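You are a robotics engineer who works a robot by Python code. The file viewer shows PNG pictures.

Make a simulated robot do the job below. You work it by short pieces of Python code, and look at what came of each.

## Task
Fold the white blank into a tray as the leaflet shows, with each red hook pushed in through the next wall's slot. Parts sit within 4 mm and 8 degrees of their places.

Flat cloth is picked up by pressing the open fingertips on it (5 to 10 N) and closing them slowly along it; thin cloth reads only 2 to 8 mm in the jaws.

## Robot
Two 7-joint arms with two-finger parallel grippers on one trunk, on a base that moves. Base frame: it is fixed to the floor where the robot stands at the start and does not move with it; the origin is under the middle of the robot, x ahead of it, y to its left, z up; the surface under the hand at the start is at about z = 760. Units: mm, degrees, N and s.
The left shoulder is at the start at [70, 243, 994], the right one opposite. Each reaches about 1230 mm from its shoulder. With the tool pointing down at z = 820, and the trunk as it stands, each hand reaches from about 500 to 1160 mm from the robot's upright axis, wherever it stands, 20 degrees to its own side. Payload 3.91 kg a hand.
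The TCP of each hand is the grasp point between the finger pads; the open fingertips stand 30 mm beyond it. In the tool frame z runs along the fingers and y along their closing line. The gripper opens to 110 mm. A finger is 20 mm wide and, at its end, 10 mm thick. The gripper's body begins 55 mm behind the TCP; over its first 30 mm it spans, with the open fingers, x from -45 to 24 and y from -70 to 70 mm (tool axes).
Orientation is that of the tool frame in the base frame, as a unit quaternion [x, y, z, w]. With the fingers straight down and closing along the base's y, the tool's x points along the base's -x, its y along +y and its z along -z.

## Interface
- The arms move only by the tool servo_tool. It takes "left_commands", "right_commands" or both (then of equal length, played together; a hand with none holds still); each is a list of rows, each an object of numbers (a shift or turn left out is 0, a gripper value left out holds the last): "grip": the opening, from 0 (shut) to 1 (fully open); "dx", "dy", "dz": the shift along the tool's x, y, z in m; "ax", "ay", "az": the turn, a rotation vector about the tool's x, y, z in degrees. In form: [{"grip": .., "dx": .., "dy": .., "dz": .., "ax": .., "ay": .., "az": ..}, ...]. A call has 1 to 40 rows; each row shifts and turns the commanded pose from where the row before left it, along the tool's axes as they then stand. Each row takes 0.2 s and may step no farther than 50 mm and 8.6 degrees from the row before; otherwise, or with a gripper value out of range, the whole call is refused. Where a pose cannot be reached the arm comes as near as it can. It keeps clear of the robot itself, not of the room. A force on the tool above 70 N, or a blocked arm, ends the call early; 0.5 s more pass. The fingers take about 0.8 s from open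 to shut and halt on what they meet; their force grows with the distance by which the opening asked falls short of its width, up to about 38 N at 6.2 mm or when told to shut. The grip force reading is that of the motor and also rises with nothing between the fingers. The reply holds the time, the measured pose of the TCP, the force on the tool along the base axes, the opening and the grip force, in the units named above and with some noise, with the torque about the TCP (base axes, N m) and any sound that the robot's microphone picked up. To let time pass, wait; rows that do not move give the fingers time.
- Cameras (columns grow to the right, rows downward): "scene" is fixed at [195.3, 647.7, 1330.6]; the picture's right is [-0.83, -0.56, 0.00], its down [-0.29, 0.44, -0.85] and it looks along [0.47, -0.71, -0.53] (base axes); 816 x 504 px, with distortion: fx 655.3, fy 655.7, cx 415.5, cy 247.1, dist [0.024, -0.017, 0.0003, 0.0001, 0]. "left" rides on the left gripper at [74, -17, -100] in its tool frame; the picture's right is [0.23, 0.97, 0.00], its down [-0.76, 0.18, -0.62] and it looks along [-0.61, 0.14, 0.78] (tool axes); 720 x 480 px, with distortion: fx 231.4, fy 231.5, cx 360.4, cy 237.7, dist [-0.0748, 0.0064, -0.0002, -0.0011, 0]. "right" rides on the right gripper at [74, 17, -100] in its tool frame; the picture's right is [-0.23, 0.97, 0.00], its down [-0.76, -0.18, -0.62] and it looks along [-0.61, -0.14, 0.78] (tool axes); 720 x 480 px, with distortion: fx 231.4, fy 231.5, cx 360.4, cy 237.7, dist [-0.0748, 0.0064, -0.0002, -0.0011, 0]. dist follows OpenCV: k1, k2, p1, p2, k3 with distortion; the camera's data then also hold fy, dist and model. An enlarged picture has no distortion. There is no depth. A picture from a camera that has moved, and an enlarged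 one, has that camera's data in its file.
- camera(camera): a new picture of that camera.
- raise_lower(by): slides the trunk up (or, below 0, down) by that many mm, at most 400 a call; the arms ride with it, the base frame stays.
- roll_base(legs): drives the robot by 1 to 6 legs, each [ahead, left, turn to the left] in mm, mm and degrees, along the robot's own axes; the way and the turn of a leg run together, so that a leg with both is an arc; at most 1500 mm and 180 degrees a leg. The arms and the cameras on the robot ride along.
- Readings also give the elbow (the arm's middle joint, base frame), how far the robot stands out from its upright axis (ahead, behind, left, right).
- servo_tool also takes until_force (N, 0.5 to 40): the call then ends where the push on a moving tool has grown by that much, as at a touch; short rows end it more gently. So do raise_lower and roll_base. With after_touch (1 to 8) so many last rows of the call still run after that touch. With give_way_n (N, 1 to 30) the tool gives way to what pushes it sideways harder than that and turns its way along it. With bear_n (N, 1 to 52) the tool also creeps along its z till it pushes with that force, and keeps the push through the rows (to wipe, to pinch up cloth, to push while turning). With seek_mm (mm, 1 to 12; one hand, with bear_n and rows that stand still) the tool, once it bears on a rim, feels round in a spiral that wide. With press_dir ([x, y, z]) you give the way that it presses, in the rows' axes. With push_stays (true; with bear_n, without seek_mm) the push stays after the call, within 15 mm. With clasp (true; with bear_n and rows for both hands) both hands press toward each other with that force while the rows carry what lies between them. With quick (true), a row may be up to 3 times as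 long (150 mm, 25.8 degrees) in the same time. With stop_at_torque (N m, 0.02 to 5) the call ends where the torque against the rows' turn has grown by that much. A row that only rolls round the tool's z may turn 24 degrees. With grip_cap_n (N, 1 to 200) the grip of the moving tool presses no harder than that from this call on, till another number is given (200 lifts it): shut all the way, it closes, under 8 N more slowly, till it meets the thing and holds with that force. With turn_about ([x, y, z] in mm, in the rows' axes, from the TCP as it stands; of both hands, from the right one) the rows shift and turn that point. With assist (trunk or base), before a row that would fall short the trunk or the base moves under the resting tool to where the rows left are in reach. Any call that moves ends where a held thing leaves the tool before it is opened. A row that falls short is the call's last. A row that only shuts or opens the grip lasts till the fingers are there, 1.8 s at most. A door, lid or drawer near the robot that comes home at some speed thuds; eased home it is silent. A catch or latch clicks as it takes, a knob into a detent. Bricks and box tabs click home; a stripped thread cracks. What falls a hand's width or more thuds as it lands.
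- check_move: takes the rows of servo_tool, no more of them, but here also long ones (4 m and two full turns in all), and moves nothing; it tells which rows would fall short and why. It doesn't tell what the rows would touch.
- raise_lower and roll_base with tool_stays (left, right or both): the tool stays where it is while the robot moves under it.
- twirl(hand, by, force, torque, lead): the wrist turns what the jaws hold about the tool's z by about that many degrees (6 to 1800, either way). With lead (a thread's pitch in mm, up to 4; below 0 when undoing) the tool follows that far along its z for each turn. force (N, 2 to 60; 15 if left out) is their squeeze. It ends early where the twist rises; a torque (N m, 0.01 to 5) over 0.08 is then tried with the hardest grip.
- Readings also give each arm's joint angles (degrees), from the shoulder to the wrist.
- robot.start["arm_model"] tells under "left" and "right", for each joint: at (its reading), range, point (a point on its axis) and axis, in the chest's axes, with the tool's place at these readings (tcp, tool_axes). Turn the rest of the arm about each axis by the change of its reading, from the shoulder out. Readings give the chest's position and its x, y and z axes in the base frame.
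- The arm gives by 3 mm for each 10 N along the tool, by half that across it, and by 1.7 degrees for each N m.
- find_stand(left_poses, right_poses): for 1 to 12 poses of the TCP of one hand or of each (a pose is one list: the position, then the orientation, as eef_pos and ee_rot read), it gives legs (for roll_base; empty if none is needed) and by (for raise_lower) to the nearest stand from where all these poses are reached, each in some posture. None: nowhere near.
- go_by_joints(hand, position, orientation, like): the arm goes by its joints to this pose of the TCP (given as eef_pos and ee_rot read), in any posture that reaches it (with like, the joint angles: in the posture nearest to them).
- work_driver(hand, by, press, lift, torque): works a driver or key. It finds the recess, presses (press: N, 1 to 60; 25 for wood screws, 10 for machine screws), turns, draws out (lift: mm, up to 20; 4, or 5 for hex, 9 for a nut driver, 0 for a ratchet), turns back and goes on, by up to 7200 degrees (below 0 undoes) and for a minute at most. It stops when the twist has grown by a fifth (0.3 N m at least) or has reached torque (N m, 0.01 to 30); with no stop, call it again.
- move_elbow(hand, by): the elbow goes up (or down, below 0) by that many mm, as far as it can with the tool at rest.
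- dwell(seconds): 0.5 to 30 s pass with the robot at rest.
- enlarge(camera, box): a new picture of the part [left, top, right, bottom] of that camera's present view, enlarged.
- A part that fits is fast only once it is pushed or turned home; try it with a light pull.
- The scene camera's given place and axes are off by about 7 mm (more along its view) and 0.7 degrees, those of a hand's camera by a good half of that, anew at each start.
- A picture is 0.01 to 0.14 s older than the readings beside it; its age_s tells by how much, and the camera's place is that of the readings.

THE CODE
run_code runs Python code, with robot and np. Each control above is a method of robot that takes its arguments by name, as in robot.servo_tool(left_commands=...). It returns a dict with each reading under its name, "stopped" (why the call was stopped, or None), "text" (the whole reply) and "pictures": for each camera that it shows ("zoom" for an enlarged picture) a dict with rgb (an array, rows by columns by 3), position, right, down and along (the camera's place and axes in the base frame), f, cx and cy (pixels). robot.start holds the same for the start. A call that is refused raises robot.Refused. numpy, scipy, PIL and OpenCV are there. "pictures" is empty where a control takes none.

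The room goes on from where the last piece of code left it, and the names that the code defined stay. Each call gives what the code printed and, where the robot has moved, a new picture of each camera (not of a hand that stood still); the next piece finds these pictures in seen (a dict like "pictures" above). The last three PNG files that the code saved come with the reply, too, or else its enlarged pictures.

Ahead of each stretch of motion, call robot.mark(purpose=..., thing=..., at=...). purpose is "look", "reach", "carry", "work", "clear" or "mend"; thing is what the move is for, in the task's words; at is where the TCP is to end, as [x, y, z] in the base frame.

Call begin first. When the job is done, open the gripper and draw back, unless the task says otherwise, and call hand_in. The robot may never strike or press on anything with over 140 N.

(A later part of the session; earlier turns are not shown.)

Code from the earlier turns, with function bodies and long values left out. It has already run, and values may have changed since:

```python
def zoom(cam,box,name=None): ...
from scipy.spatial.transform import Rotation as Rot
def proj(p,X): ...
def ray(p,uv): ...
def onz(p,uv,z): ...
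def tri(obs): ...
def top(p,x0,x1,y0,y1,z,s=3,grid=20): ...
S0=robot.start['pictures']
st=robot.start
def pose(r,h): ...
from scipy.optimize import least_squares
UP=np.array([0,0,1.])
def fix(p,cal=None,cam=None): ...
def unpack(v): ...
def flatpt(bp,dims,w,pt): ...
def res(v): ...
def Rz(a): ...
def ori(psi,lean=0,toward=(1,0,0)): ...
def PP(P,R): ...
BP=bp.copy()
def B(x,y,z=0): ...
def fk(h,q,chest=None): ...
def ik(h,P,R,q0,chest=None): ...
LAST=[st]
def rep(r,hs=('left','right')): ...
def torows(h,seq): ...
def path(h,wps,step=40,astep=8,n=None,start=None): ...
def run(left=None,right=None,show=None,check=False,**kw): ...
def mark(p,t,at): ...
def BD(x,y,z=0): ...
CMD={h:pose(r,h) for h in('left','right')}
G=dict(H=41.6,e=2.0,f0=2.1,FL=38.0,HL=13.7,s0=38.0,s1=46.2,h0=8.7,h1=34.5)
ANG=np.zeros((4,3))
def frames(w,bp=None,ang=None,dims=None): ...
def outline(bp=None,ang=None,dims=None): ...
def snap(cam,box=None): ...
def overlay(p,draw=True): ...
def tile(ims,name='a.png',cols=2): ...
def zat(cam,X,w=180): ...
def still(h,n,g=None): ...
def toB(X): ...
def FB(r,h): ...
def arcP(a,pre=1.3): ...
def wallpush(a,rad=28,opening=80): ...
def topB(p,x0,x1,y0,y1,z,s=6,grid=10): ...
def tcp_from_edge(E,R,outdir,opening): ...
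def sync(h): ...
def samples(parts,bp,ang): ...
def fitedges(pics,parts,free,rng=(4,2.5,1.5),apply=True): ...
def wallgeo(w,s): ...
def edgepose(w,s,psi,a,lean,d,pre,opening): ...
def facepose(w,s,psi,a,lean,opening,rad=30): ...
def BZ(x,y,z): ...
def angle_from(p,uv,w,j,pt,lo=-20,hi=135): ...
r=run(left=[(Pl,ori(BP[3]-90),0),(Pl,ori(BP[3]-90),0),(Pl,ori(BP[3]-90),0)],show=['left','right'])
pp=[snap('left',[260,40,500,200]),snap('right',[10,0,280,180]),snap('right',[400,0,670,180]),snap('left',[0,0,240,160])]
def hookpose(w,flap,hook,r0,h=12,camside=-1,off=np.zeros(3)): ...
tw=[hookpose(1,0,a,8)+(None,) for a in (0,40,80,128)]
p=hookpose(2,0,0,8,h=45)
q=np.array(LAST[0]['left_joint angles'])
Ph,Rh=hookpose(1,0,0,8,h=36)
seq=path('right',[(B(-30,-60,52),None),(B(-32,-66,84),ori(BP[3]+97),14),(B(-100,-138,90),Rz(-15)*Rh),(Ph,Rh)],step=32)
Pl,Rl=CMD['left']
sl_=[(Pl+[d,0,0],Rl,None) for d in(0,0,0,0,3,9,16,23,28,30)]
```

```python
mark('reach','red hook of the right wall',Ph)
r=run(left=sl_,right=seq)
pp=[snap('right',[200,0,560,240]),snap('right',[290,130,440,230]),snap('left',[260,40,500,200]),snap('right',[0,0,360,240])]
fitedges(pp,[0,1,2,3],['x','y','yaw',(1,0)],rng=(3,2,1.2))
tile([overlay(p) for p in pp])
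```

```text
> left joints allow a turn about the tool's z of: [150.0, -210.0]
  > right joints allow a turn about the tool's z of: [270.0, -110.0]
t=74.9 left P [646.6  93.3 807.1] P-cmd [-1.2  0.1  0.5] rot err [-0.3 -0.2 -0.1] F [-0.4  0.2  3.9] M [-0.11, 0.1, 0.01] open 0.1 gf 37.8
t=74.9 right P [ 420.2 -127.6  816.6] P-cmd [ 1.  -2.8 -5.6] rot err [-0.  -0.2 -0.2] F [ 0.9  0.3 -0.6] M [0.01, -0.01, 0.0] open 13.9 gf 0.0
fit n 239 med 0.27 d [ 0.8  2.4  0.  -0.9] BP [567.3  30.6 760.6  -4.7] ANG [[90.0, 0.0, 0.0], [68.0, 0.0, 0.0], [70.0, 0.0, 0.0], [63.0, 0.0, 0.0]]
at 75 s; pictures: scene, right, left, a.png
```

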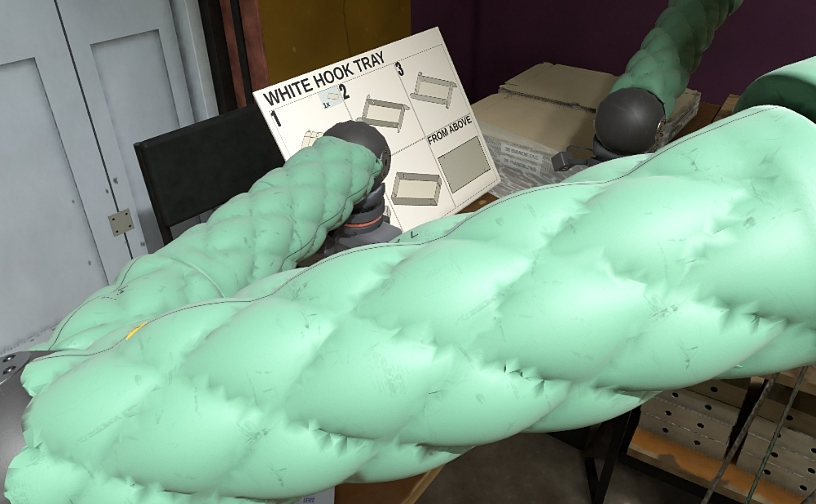

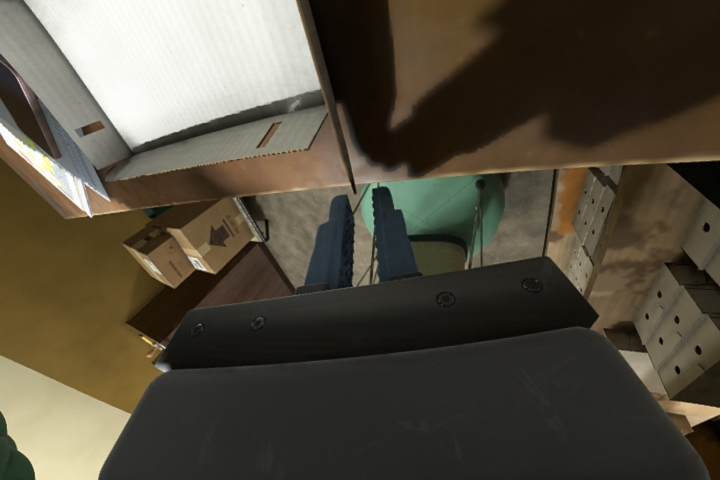

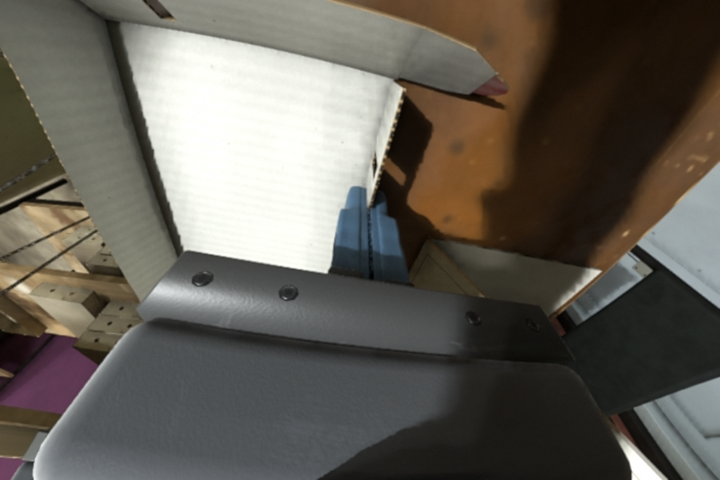

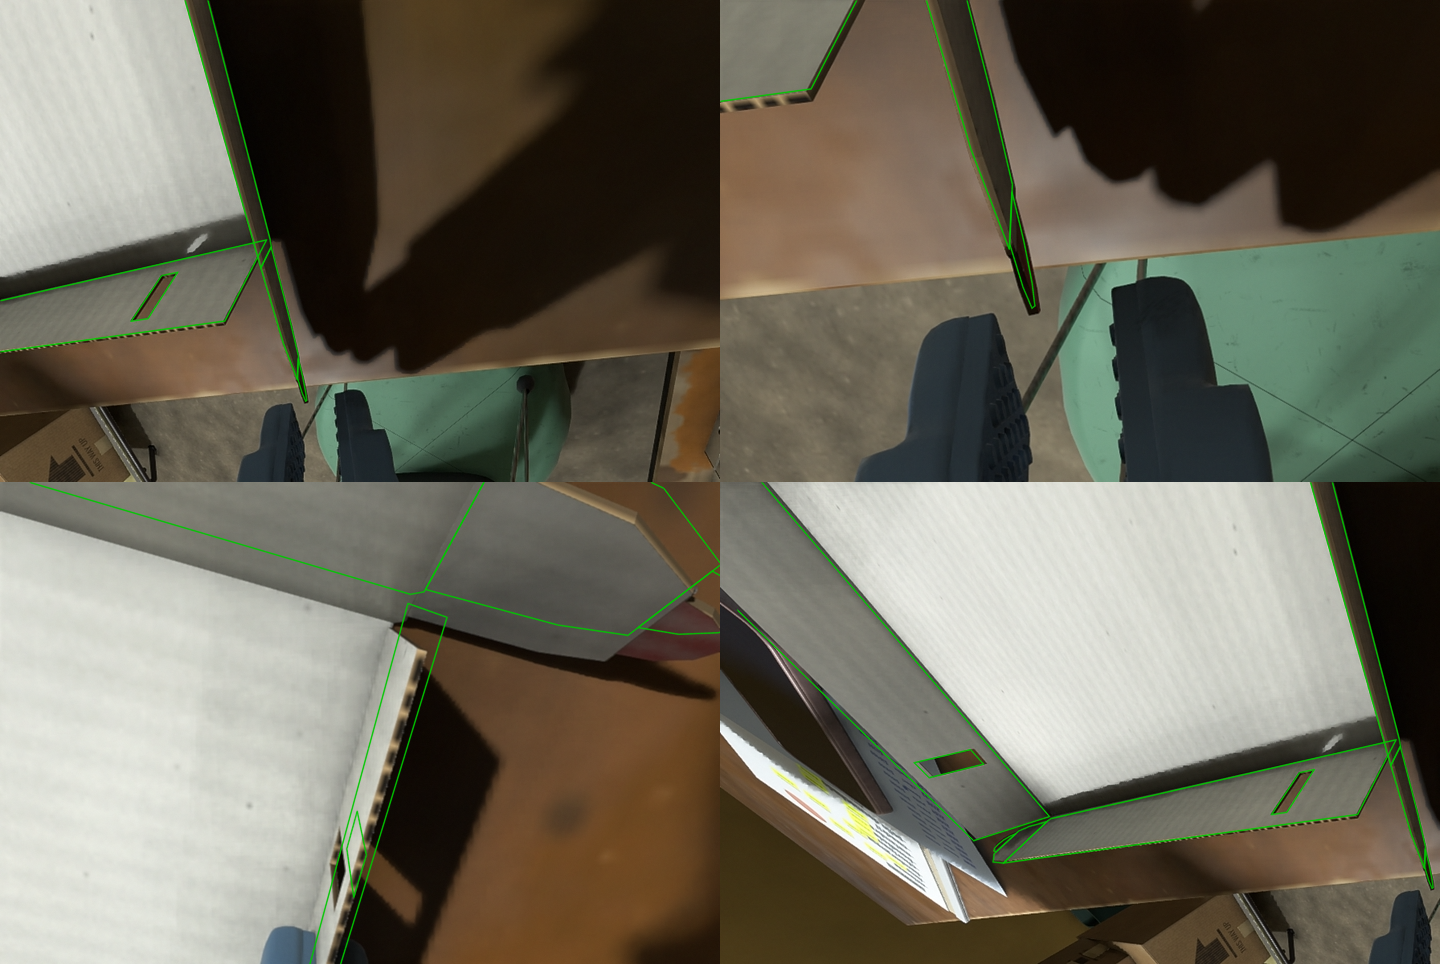

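```python
CAMT={}
for h in('left','right'):
    P,R=pose(st,h);p=S0[h];CAMT[h]=(R.inv().apply(p['position']-P),R.inv()*Rot.from_matrix(np.stack([p['right'],p['down'],p['along']],1)))
def handpose(h,p=None):
    p=p or snap(h); R=Rot.from_matrix(np.stack([p['right'],p['down'],p['along']],1))*CAMT[h][1].inv()
    return p['position']-R.apply(CAMT[h][0]),R
def intool(h,X,p=None):
    P,R=handpose(h,p); return R.inv().apply(X-P)
print(handpose('right')[0],pose(LAST[0],'right')[0],CMD['right'][0])
fitedges([pp[0],pp[1],pp[3]],[1,2,3],['x','y','z','yaw',(1,0),(2,0)],rng=(2,1.2))
f=frames(1);print('hinge',intool('right',f['Oh']+f['u']*19.5),'tip',intool('right',f['Oh']+f['u']*19.5+f['th']*13.7))
CMD['right']=(handpose('right')[0],CMD['right'][1])
Ph,Rh=hookpose(1,0,0,7.5,h=12)
mark('reach','red hook of the right wall',Ph)
r=run(right=path('right',[(Ph,Rh)],step=7))
pp=[snap('right',[200,0,560,240]),snap('right',[300,140,420,220])]
fitedges(pp,[1,2],['x','y','z',(1,0)],rng=(2,1.2))
f=frames(1);print('hinge',intool('right',f['Oh']+f['u']*19.5),'tip',intool('right',f['Oh']+f['u']*19.5+f['th']*13.7))
def bright(im,g=0.55): return (255*(im/255.)**g).astype(np.uint8)
tile([bright(overlay(p)) for p in pp])
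```

```text
[ 420.5 -125.4  816.6] [ 420.2 -127.6  816.6] [ 419.2 -124.8  822.2]
fit n 228 med 0.21 d [ 0.  -0.5  0.8  0.   0.1  0.1] BP [567.3  30.1 761.4  -4.7] ANG [[90.0, 0.0, 0.0], [68.0, 0.0, 0.0], [70.0, 0.0, 0.0], [63.0, 0.0, 0.0]]
hinge [17.1 -4.3 41.5] tip [ 3.4 -4.2 41.4]
  > right joints allow a turn about the tool's z of: [270.0, -110.0]
t=75.8 right P [ 420.4 -116.9  802.6] P-cmd [-0.9 -1.9  2.2] rot err [ 0.  -0.2  0.2] F [0.1 0.5 0.4] M [0.02, 0.01, -0.02] open 13.9 gf 0.0
fit n 99 med 0.15 d [-0.5 -0.9  0.9  0.4] BP [566.8  29.2 762.3  -4.7] ANG [[90.0, 0.0, 0.0], [68.0, 0.0, 0.0], [70.0, 0.0, 0.0], [63.0, 0.0, 0.0]]
hinge [17.3  0.2 22.1] tip [ 3.6  0.2 22.1]
at 76 s; pictures: scene, right, a.png
```

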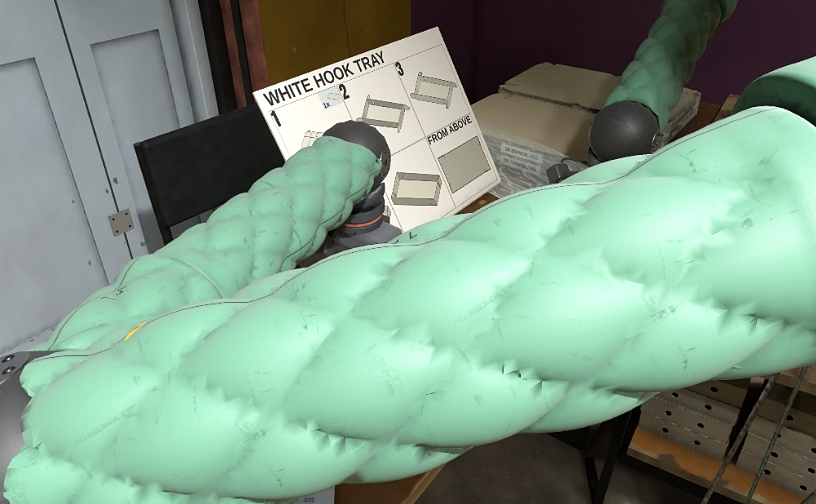

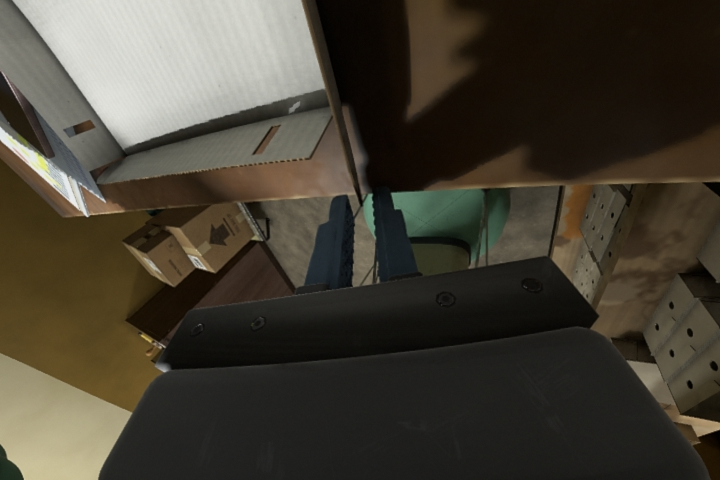

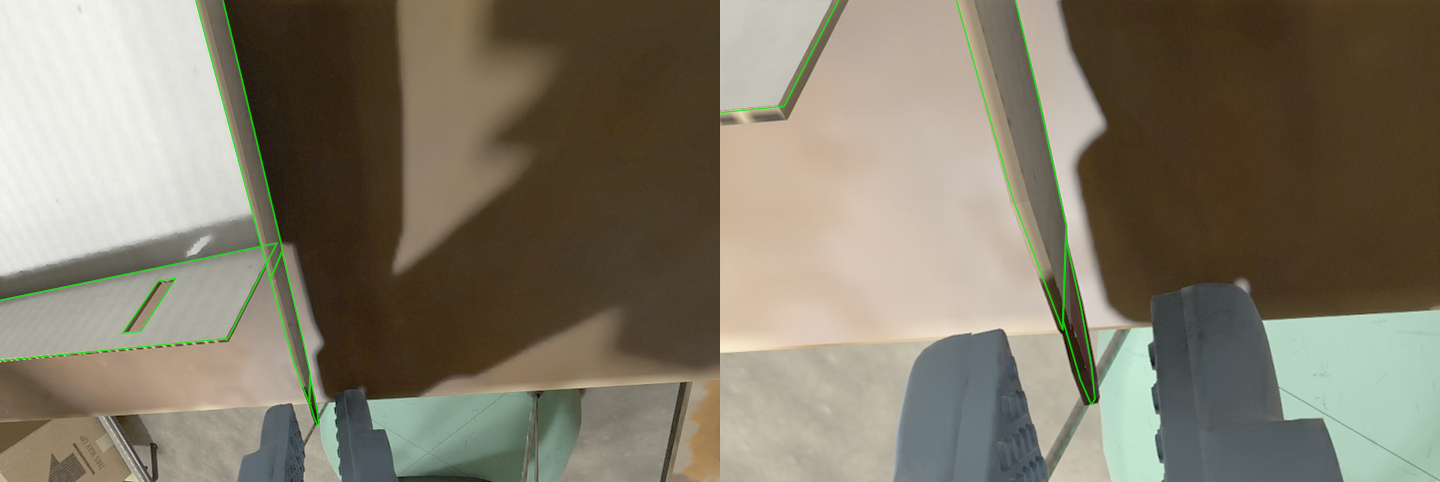

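```python
P,R=CMD['right']; P=P+R.apply([-1.0,0,0])
def twist(P,R,piv,angs,g=None):
    C=P+R.apply(piv); return [(C-(R*Rz(a)).apply(piv),R*Rz(a),g) for a in angs]
piv=np.array([18.3,0,0]); TW=(P,R,piv)
mark('work','red hook of the right wall',twist(*TW,[125])[0][0])
r=run(right=[(P,R,0.9)]*3,grip_cap_n=8)
r=run(right=twist(*TW,np.arange(8,113,8)))
ANG[1,2]=110
pp=[snap('right',[180,60,540,300]),snap('right',[300,140,420,220])]
tile([bright(overlay(p,i==0)) for i,p in enumerate(pp)])
```

```text
> right joints allow a turn about the tool's z of: [270.0, -110.0]
t=76.7 right P [ 418.1 -117.2  802.7] P-cmd [-2.2 -2.3  2.3] rot err [ 0.2 -0.1  0.2] F [-0.8  0.3  1.3] M [0.02, -0.02, -0.01] open 1.0 gf 19.2
  > right joints allow a turn about the tool's z of: [160.0, -230.0]
t=80.0 right P [ 446.6 -103.5  810.5] P-cmd [-0.  -2.2  3.8] rot err [-0.  -0.1 -0.1] F [-0.1 -1.   0.8] M [-0.01, 0.01, 0.0] open 0.9 gf 18.5
at 80 s; pictures: scene, right, a.png
```

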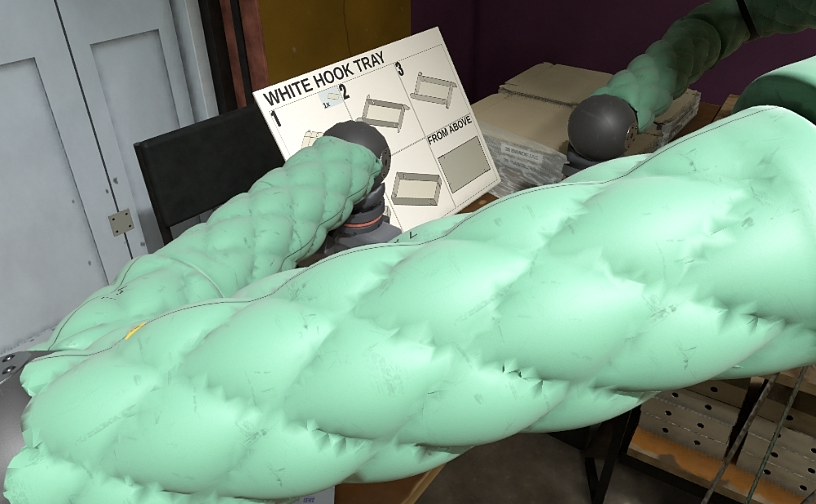

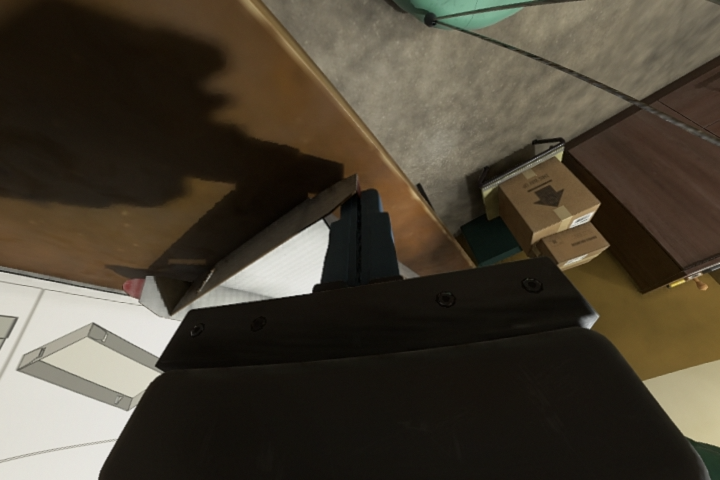

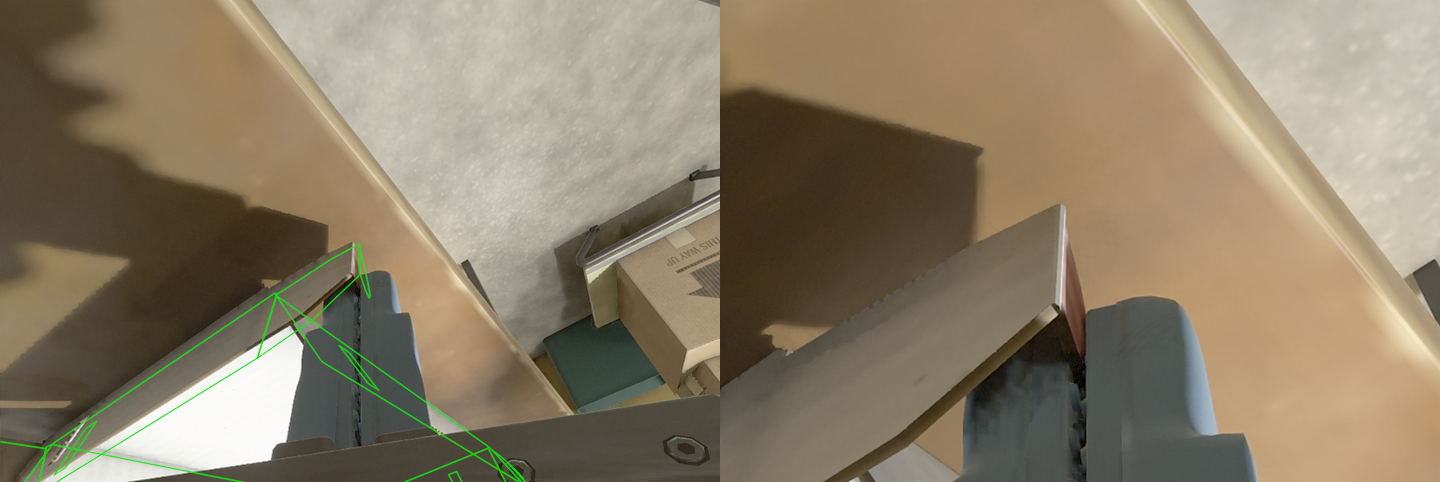

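```python
def ontool(p,uv,z):
    h=p['cam'];P,R=handpose(h,p);q=fix(p);o=R.inv().apply(q['position']-P);d=R.inv().apply(ray(q,uv));return o+d*(z-o[2])/d[2]
p=pp[1]
for dz in(0,2):
    a=ontool(p,(338,308),42+dz-30.5);b=ontool(p,(342,205),42+dz-7.7);c=ontool(p,(221,398),42+dz-39.7);d=ontool(p,(72,482),42+dz-41.3)
    print(a,b,c,d,np.degrees(np.arctan2(*(a-c)[1::-1])),np.degrees(np.arctan2(*(a-d)[1::-1])))
print(ontool(p,(372,309),30),ontool(p,(455,300),30))
```

```text
[19.6  0.3 11.5] [19.6  0.5 34.3] [ 18.1 -10.1   2.3] [ 13.9 -24.8   0.7] 82.11748839663059 77.18284345101173
[18.6  0.1 13.5] [18.8  0.3 36.3] [ 17.  -10.6   4.3] [ 12.7 -25.5   2.7] 81.67076689394328 76.97276124982265
[ 9.7  1.4 30. ] [ 8.8  9.9 30. ]
at 80 s; pictures: none, as the robot has not moved
```

```python
r=run(right=twist(*TW,[120,127,131]))
ANG[1,2]=130
pp=[snap('right',[180,60,540,300]),snap('right',[280,150,400,230])]
tile([bright(overlay(p,i==0)) for i,p in enumerate(pp)])
```

```text
> right joints allow a turn about the tool's z of: [140.0, -240.0]
t=81.0 right P [ 449.5 -106.   808.5] P-cmd [-2.  -1.4  3. ] rot err [-0.   0.1 -0.3] F [-0.3  0.8 -0.4] M [0.03, 0.0, 0.02] open 0.9 gf 18.6
at 81 s; pictures: scene, right, a.png
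```

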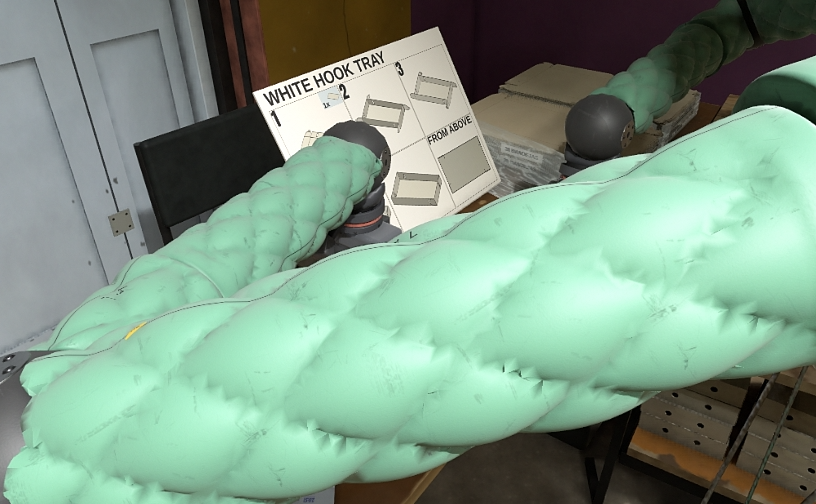

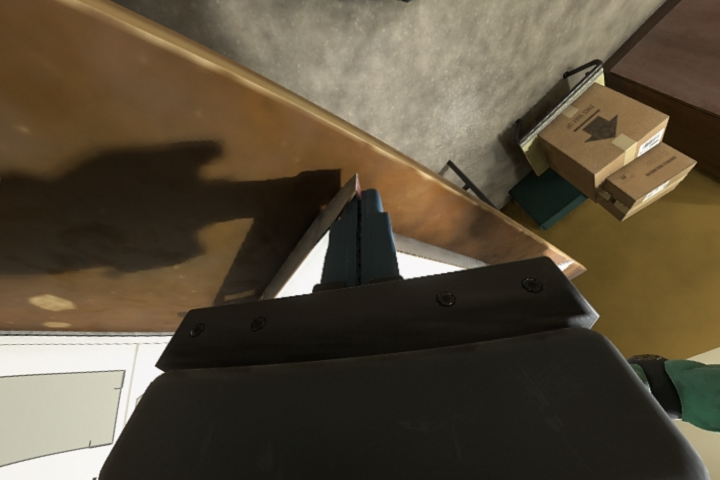

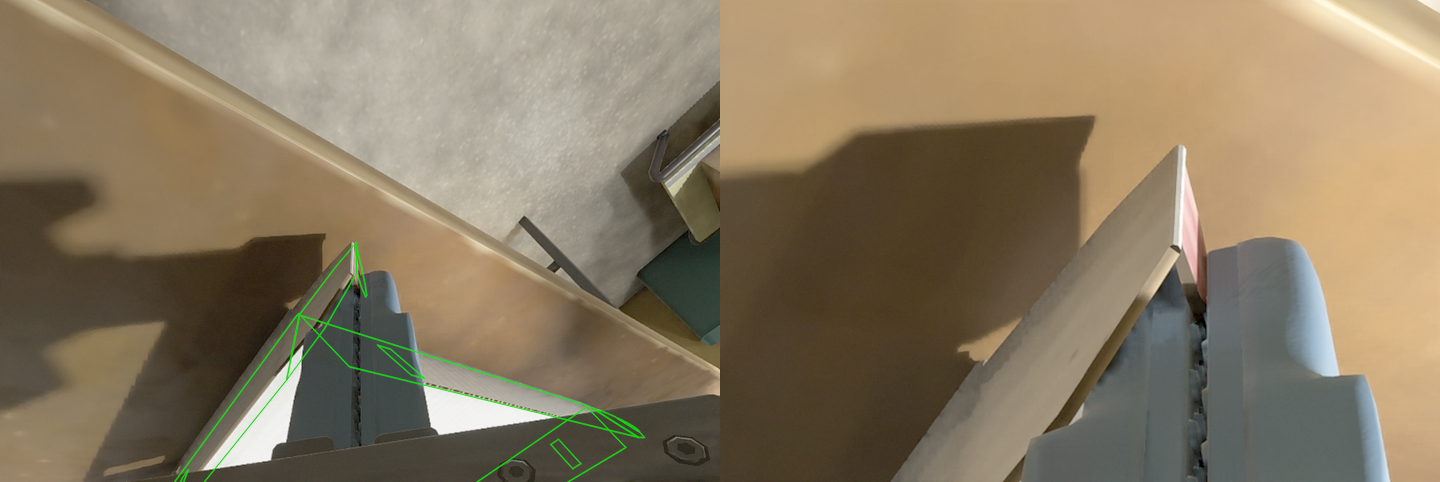

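```python
P,R,piv=TW; u=-R.apply([0,0,1])
seq=twist(*TW,[123,115,107,99,91,85],16)
seq=[(s[0]+u*d+s[1].apply([0,y,0]),s[1],s[2]) for s,d,y in zip(seq,(0,0,0,8,20,30),(0,1,2,3,3,3))]
mark('clear','red hook of the right wall',seq[-1][0])
r=run(right=seq)
ANG[1,2]=68
pp=[snap('right',[180,60,540,300]),snap('right',[300,120,420,200])]
fitedges(pp,[1,2],['x','y','z',(1,0),(1,1)],rng=(3,2,1.2))
fitedges(pp[1:],[(1,'hook')],[(1,2)],rng=(3,2,1.2))
tile([bright(overlay(p)) for i,p in enumerate(pp)])
```

```text
> right joints allow a turn about the tool's z of: [210.0, -200.0]
t=82.5 right P [ 433.5 -113.   836.8] P-cmd [-0.9 -2.4  1.9] rot err [-0.1  0.   0.2] F [-0.4 -0.2 -0.1] M [0.0, -0.02, -0.03] open 15.8 gf 0.0
fit n 58 med 0.31 d [  4.9   2.8  -7.8   9.5 -15.2] BP [571.8  32.  754.6  -4.7] ANG [[90.0, 0.0, 0.0], [78.0, -15.0, 68.0], [70.0, 0.0, 0.0], [63.0, 0.0, 0.0]]
fit n 7 med 0.06 d [0.6] BP [571.8  32.  754.6  -4.7] ANG [[90.0, 0.0, 0.0], [78.0, -15.0, 69.0], [70.0, 0.0, 0.0], [63.0, 0.0, 0.0]]
at 83 s; pictures: scene, right, a.png
```

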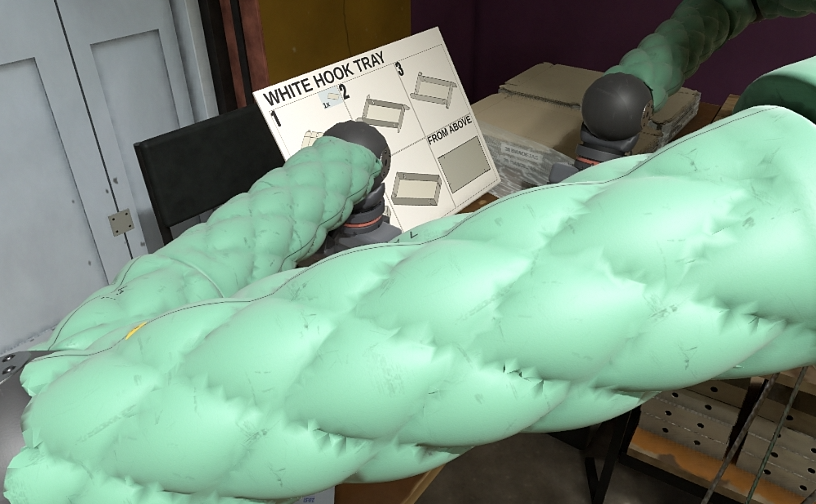

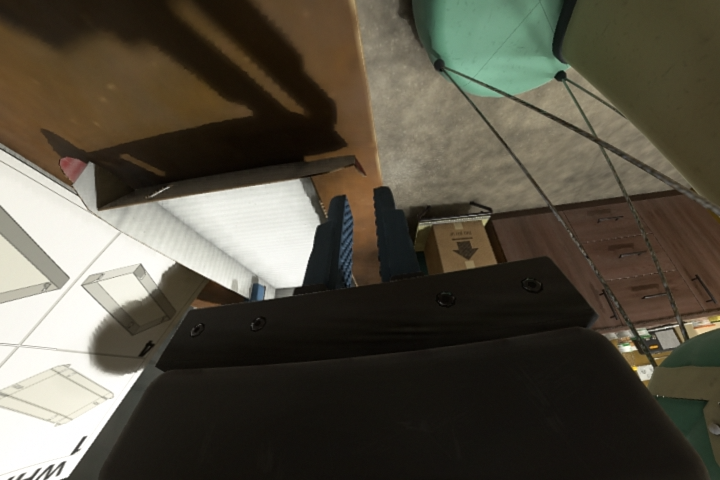

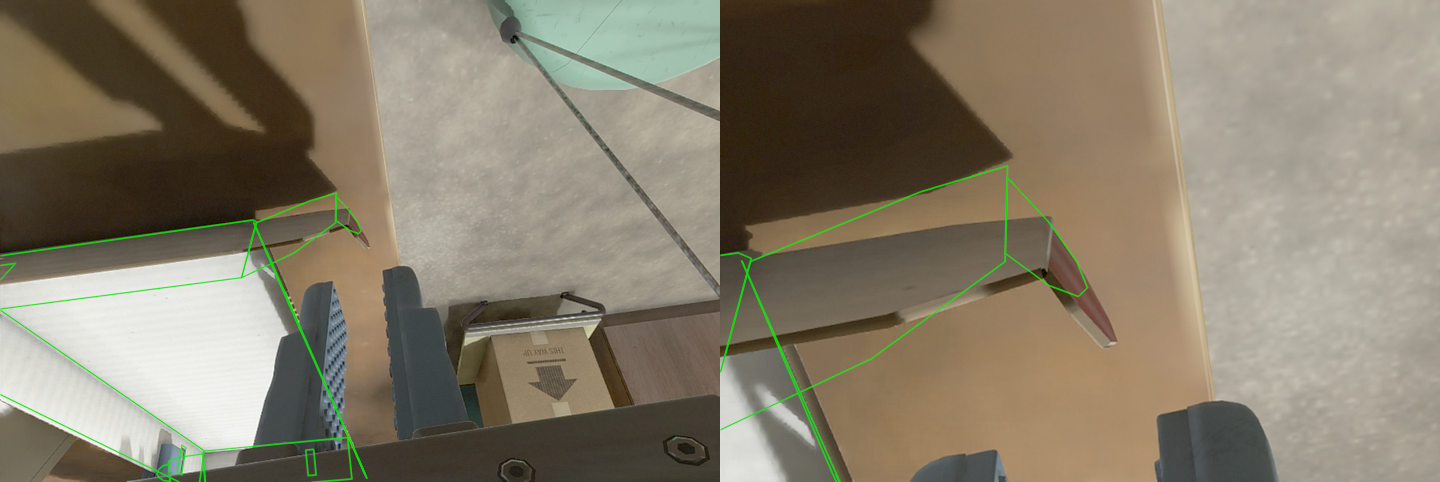

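```python
BP[:]=[566.8,29.2,761.8,-4.7];ANG[1]=[68,0,65]
def feat(w,n,bp=None,ang=None):
    f=frames(w,bp,ang);l=f['l']
    W=lambda s,h:f['O']+f['t']*s+f['u']*h
    Fp=lambda s,h:f['Of']+f['tf']*s+f['u']*h
    return {'corner':W(-l+G['e'],41.6),'root':W(-l+G['e'],0),'so_n':W(-l+G['s0'],G['h1']),'so_f':W(-l+G['s1'],G['h1']),'si_n':W(-l+G['s0'],G['h0']),'si_f':W(-l+G['s1'],G['h0']),
     'fr':Fp(0,3.5),'ft':Fp(0,41.6),'hl':Fp(38,7.7),'hh':Fp(38,30.5),'sh':Fp(21.7,39.7),'sl':Fp(25.8,4.6),'tip':f['Oh']+f['th']*13.7+f['u']*19.5,'tipt':f['Oh']+f['th']*13.7+f['u']*21.5,'hm':Fp(38,19.5)}[n]
def fitpts(obs,free,apply=True):
    def mk(v):
        b=BP.copy();a=ANG.copy()
        for f,d in zip(free,v):
            if isinstance(f,str): b[['x','y','z','yaw'].index(f)]+=d
            else: a[f]+=d
        return b,a
    wt=np.array([{'x':.1,'y':.1,'z':.3,'yaw':.3}[f] if isinstance(f,str) else .01 for f in free])
    def f(v):
        b,a=mk(v);r=[]
        for p,w,d in obs:
            q=fix(p)
            for n,uv in d.items():
                X=feat(w,n,b,a); r+=list((proj(q,X)-uv)/q['f']*((X-q['position'])@q['along']))
        return np.r_[r,v*wt]
    s_=least_squares(f,np.zeros(len(free)));b,a=mk(s_.x)
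    print('rms',round(float(np.sqrt(np.mean(s_.fun**2))),2),'BP',b,'ANG',np.round(a,0).tolist())
    if apply: BP[:]=b;ANG[:]=a
fitpts([(pp[1],1,dict(hl=(329,218),hh=(324,273),sh=(180,320),tipt=(388,345),fr=(28,260)))],['x','y',(1,0),(1,1),(1,2)])
tile([bright(overlay(p)) for i,p in enumerate(pp)])
```

```text
rms 0.5 BP [567.8  26.5 761.8  -4.7] ANG [[90.0, 0.0, 0.0], [64.0, -2.0, 68.0], [70.0, 0.0, 0.0], [63.0, 0.0, 0.0]]
at 83 s; pictures: a.png
```

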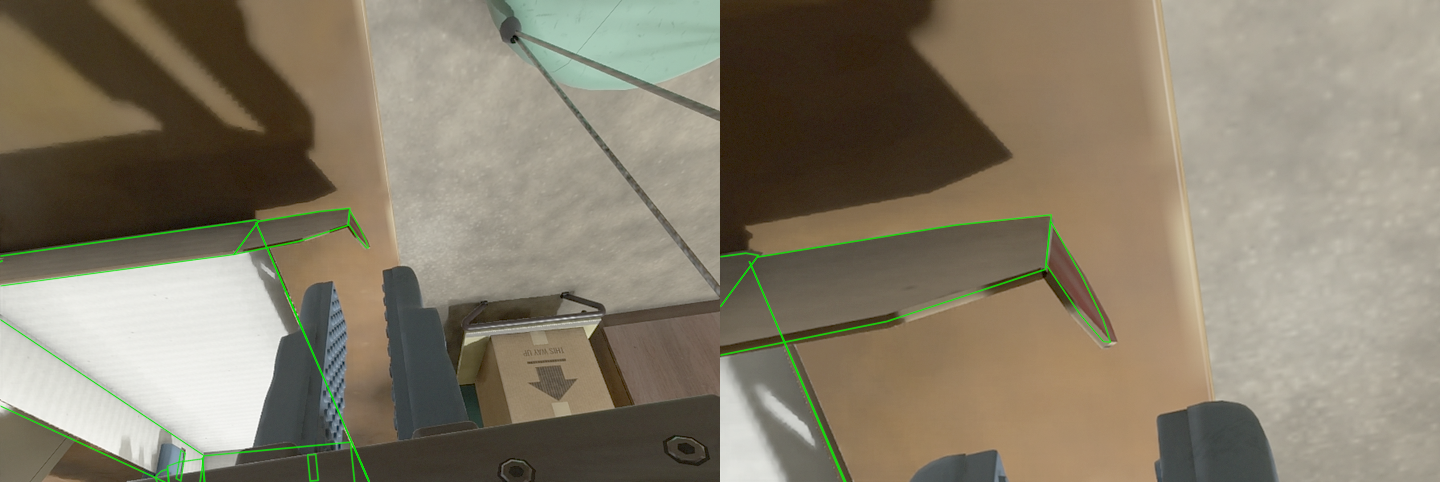

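```python
BP[:]=[567.2,28,761.8,-4.7];ANG[1]=[66,0,68]
CMD['right']=(handpose('right')[0],CMD['right'][1])
Ph,Rh=hookpose(0,0,0,8.5,h=33,camside=1)
mark('reach','red hook of the far wall',Ph-UP*21)
r=run(right=path('right',[(B(45,-197,80),Rh),(Ph,Rh,20)],step=30))
pp=[snap('right',[270,140,570,340]),snap('right',[310,170,430,250])]
tile([bright(overlay(p)) for i,p in enumerate(pp)])
def hk(h,w):
    f=frames(w);p=snap(h);a=intool(h,f['Oh']+f['u']*19.5,p);print('hinge',a,'tip',intool(h,f['Oh']+f['u']*19.5+f['th']*13.7,p));return a
hk('right',0)
```

```text
> right joints allow a turn about the tool's z of: [190.0, -160.0]
t=84.7 right P [ 622.2 -175.8  824.3] P-cmd [-4.6  1.2 -0.5] rot err [-0.  -0.  -0.1] F [-0.4  0.  -0.5] M [0.01, -0.01, -0.02] open 19.7 gf 0.0
hinge [-18.7  -1.2  42.7] tip [-5.  -1.2 42.7]
at 85 s; pictures: scene, right, a.png
```

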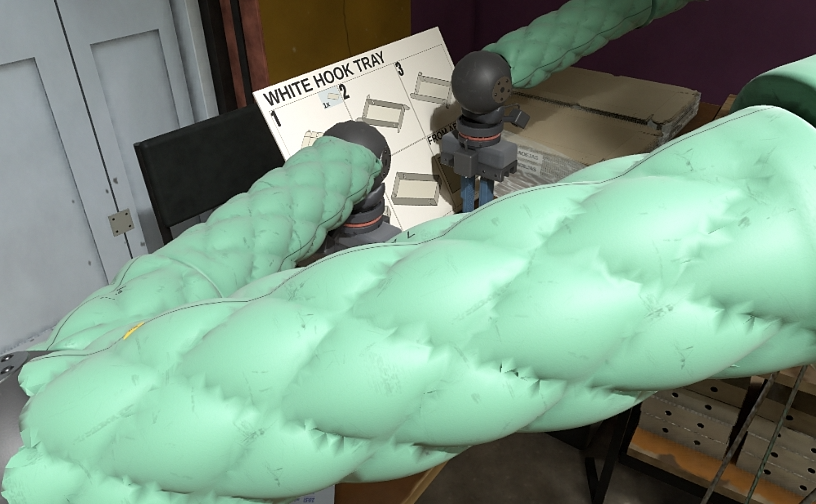

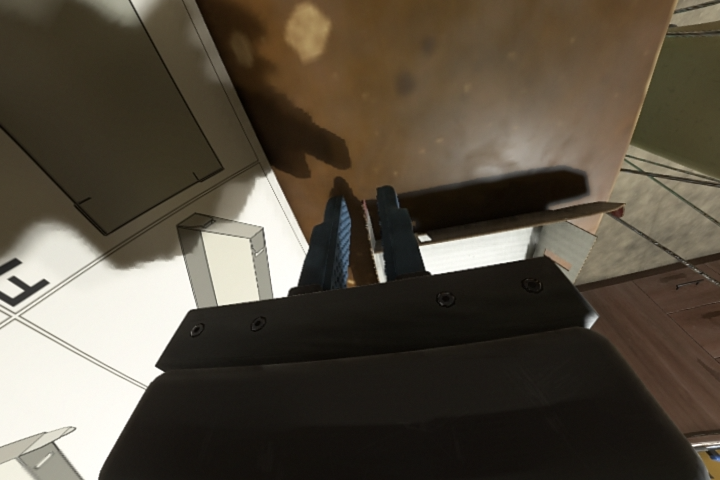

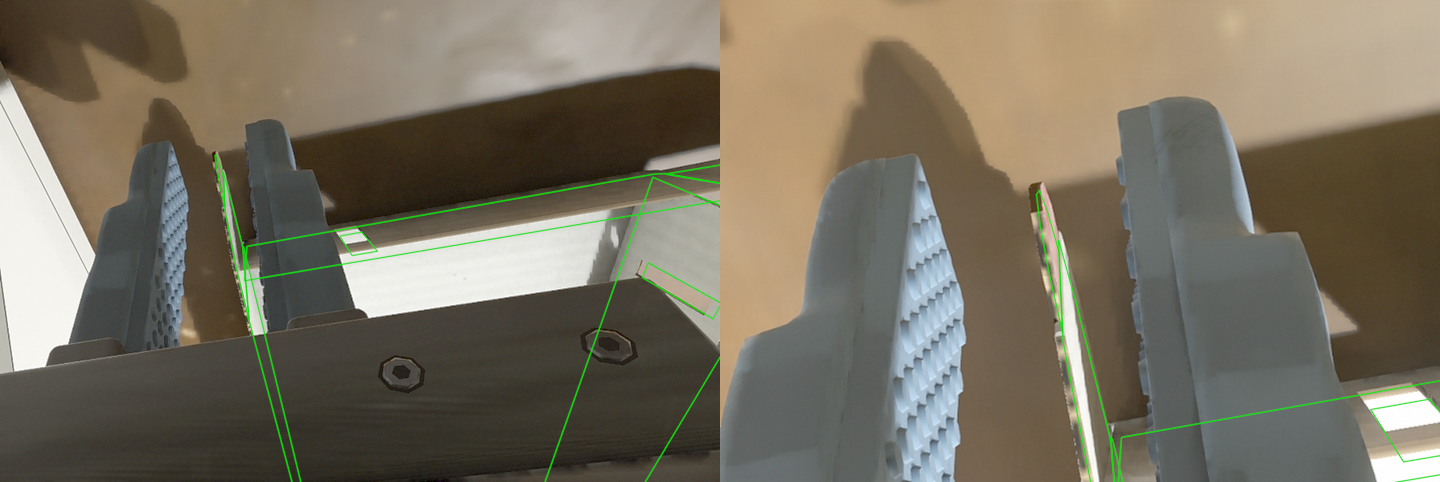

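```python
fitpts([(pp[1],0,dict(hl=(338,232),hh=(333,321),tip=(316,187))),(pp[1],1,dict(si_n=(640,397)))],['x','y'])
a=hk('right',0)
P,R=CMD['right']; P=P+R.apply(a-[-19.2,0,21.5])
r=run(right=path('right',[(P,R,14)],step=7.5))
pp=[snap('right',[310,170,430,250])]
tile([bright(overlay(pp[0])),bright(overlay(pp[0],False))]);a=hk('right',0)
```

```text
rms 0.64 BP [567.3  25.9 761.8  -4.7] ANG [[90.0, 0.0, 0.0], [66.0, 0.0, 68.0], [70.0, 0.0, 0.0], [63.0, 0.0, 0.0]]
hinge [-16.6  -1.5  42.7] tip [-2.9 -1.5 42.8]
  > right joints allow a turn about the tool's z of: [190.0, -160.0]
t=86.0 right P [ 625.5 -179.6  806. ] P-cmd [-2.6  0.1  2.4] rot err [-0.  -0.  -0.1] F [-0.4  0.   0.2] M [-0.03, 0.01, 0.01] open 15.5 gf 0.0
hinge [-19.6   2.8  24.5] tip [-5.9  2.8 24.5]
at 86 s; pictures: scene, right, a.png
```

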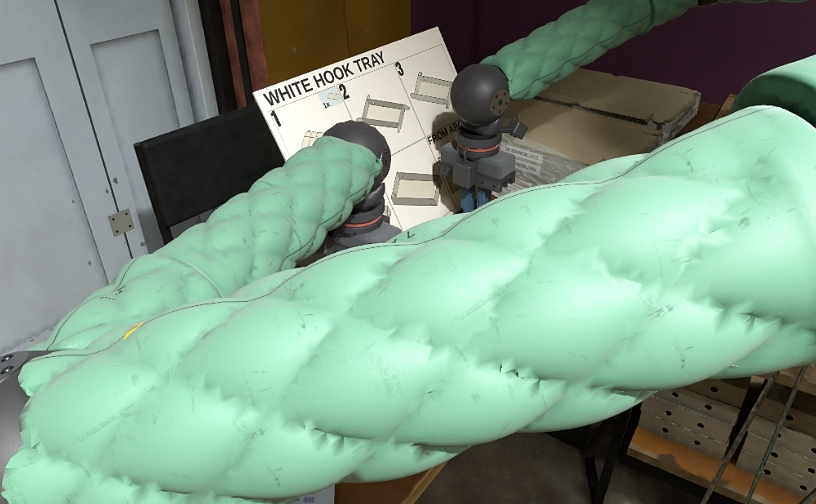

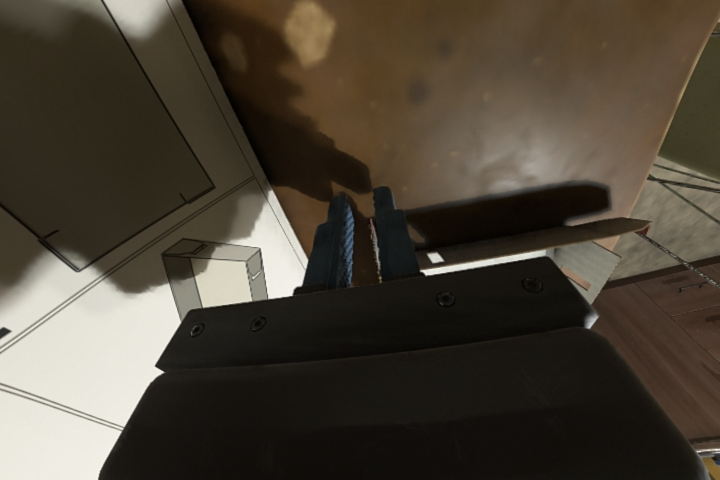

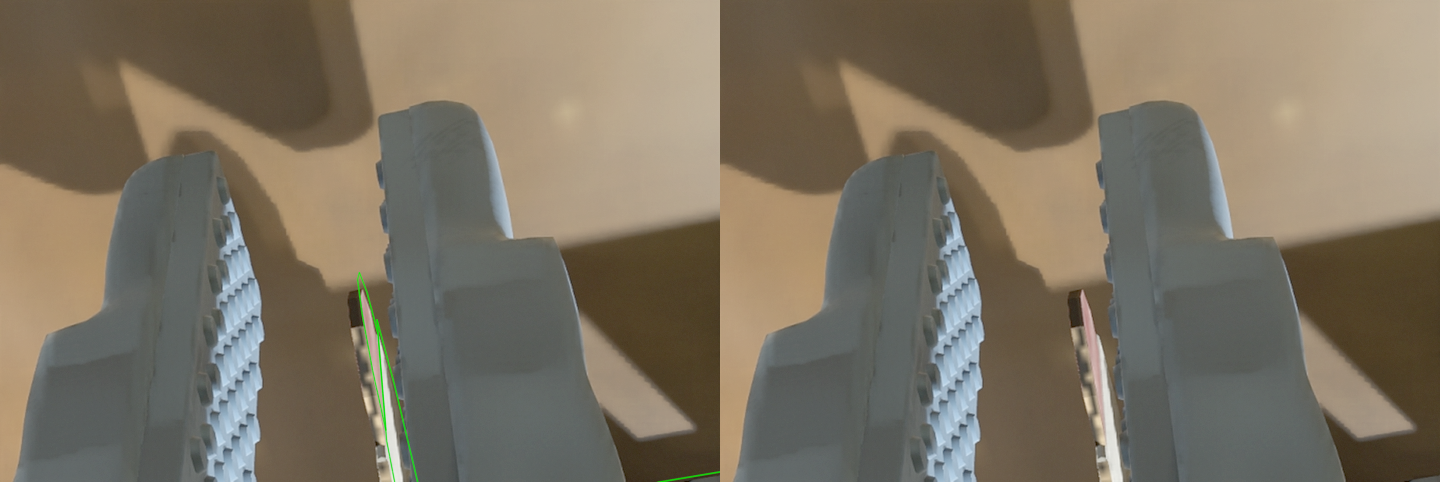

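```python
pw=snap('right',[400,190,670,320])
fitpts([(pp[0],0,dict(hl=(378,337),tip=(356,296)))],['x','y'])
a=hk('right',0)
P,R=CMD['right']; P=P+R.apply(a-[-19.0,0,22.5])
r=run(right=[(P,R,None)])
pp=[snap('right',[310,170,430,250]),snap('right',[400,170,670,350])]
tile([bright(overlay(pp[0])),bright(overlay(pp[1]))]);a=hk('right',0)
```

```text
rms 0.14 BP [567.8  27.8 761.8  -4.7] ANG [[90.0, 0.0, 0.0], [66.0, 0.0, 68.0], [70.0, 0.0, 0.0], [63.0, 0.0, 0.0]]
hinge [-21.6   2.4  24.5] tip [-7.9  2.4 24.5]
  > right joints allow a turn about the tool's z of: [190.0, -160.0]
t=86.7 right P [ 623.2 -175.7  804.1] P-cmd [-2.7  1.2  2.5] rot err [-0.  -0.  -0.1] F [-0.5  0.1  0.5] M [0.02, 0.01, 0.0] open 15.5 gf 0.1
hinge [-18.2  -1.7  22.8] tip [-4.5 -1.7 22.8]
at 87 s; pictures: scene, right, a.png
```

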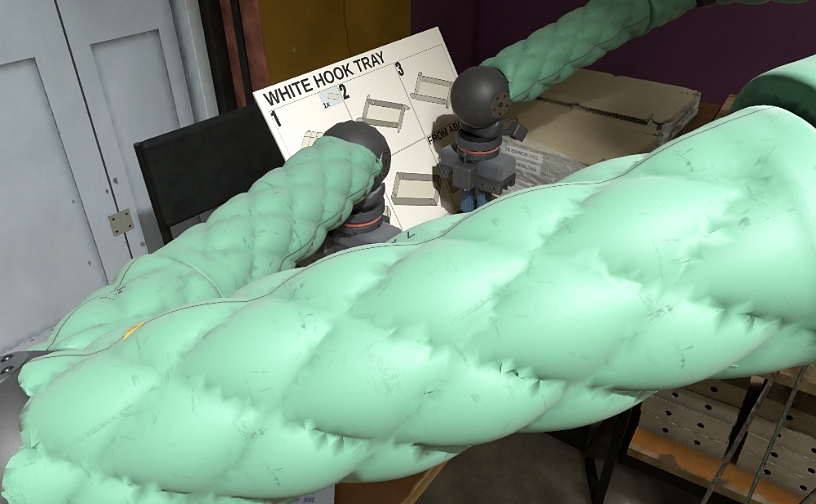

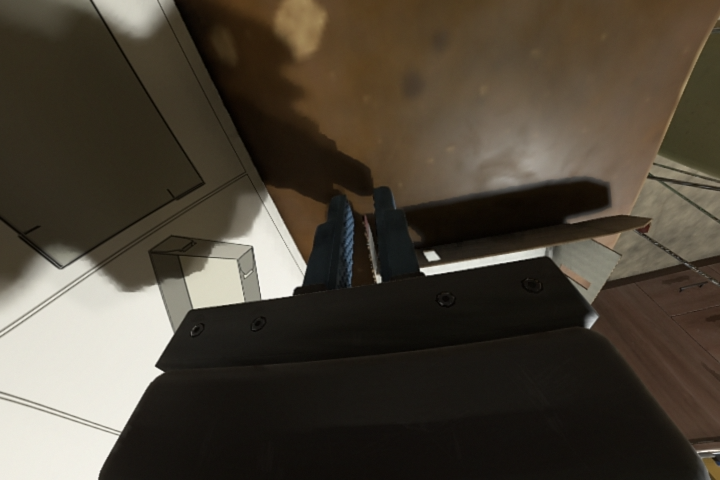

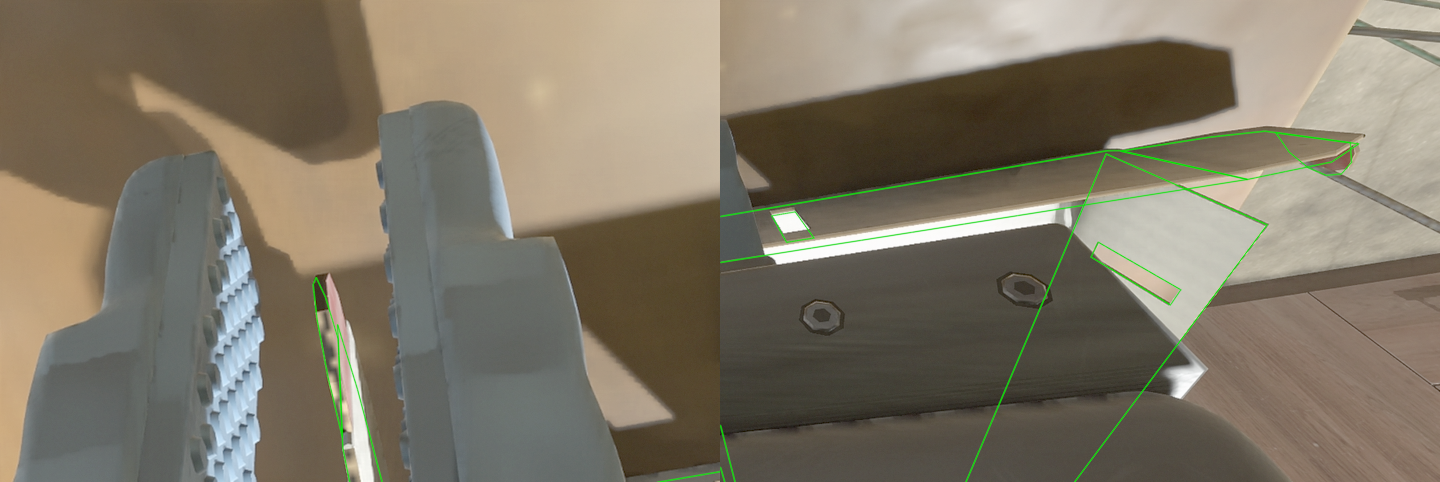

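```python
P,R=CMD['right']; piv=np.array([-18.4,0,0]); TW=(P,R,piv)
mark('work','red hook of the far wall',twist(*TW,[129])[0][0])
r=run(right=[(P,R,0.9)]*2+twist(*TW,np.linspace(0,130,17)[1:]),grip_cap_n=8)
ANG[0,2]=129
pp=[snap('right',[240,100,600,340]),snap('right',[330,160,480,260])]
tile([bright(overlay(p,i==0)) for i,p in enumerate(pp)])
```

```text
> right joints allow a turn about the tool's z of: [60.0, -300.0]
t=91.4 right P [ 610.7 -145.2  802.6] P-cmd [-3.6  0.5  1. ] rot err [ 0.3 -0.2  0.3] F [-0.6  0.2 -0.5] M [-0.06, -0.03, 0.02] open 0.2 gf 38.4
at 91 s; pictures: scene, right, a.png
```

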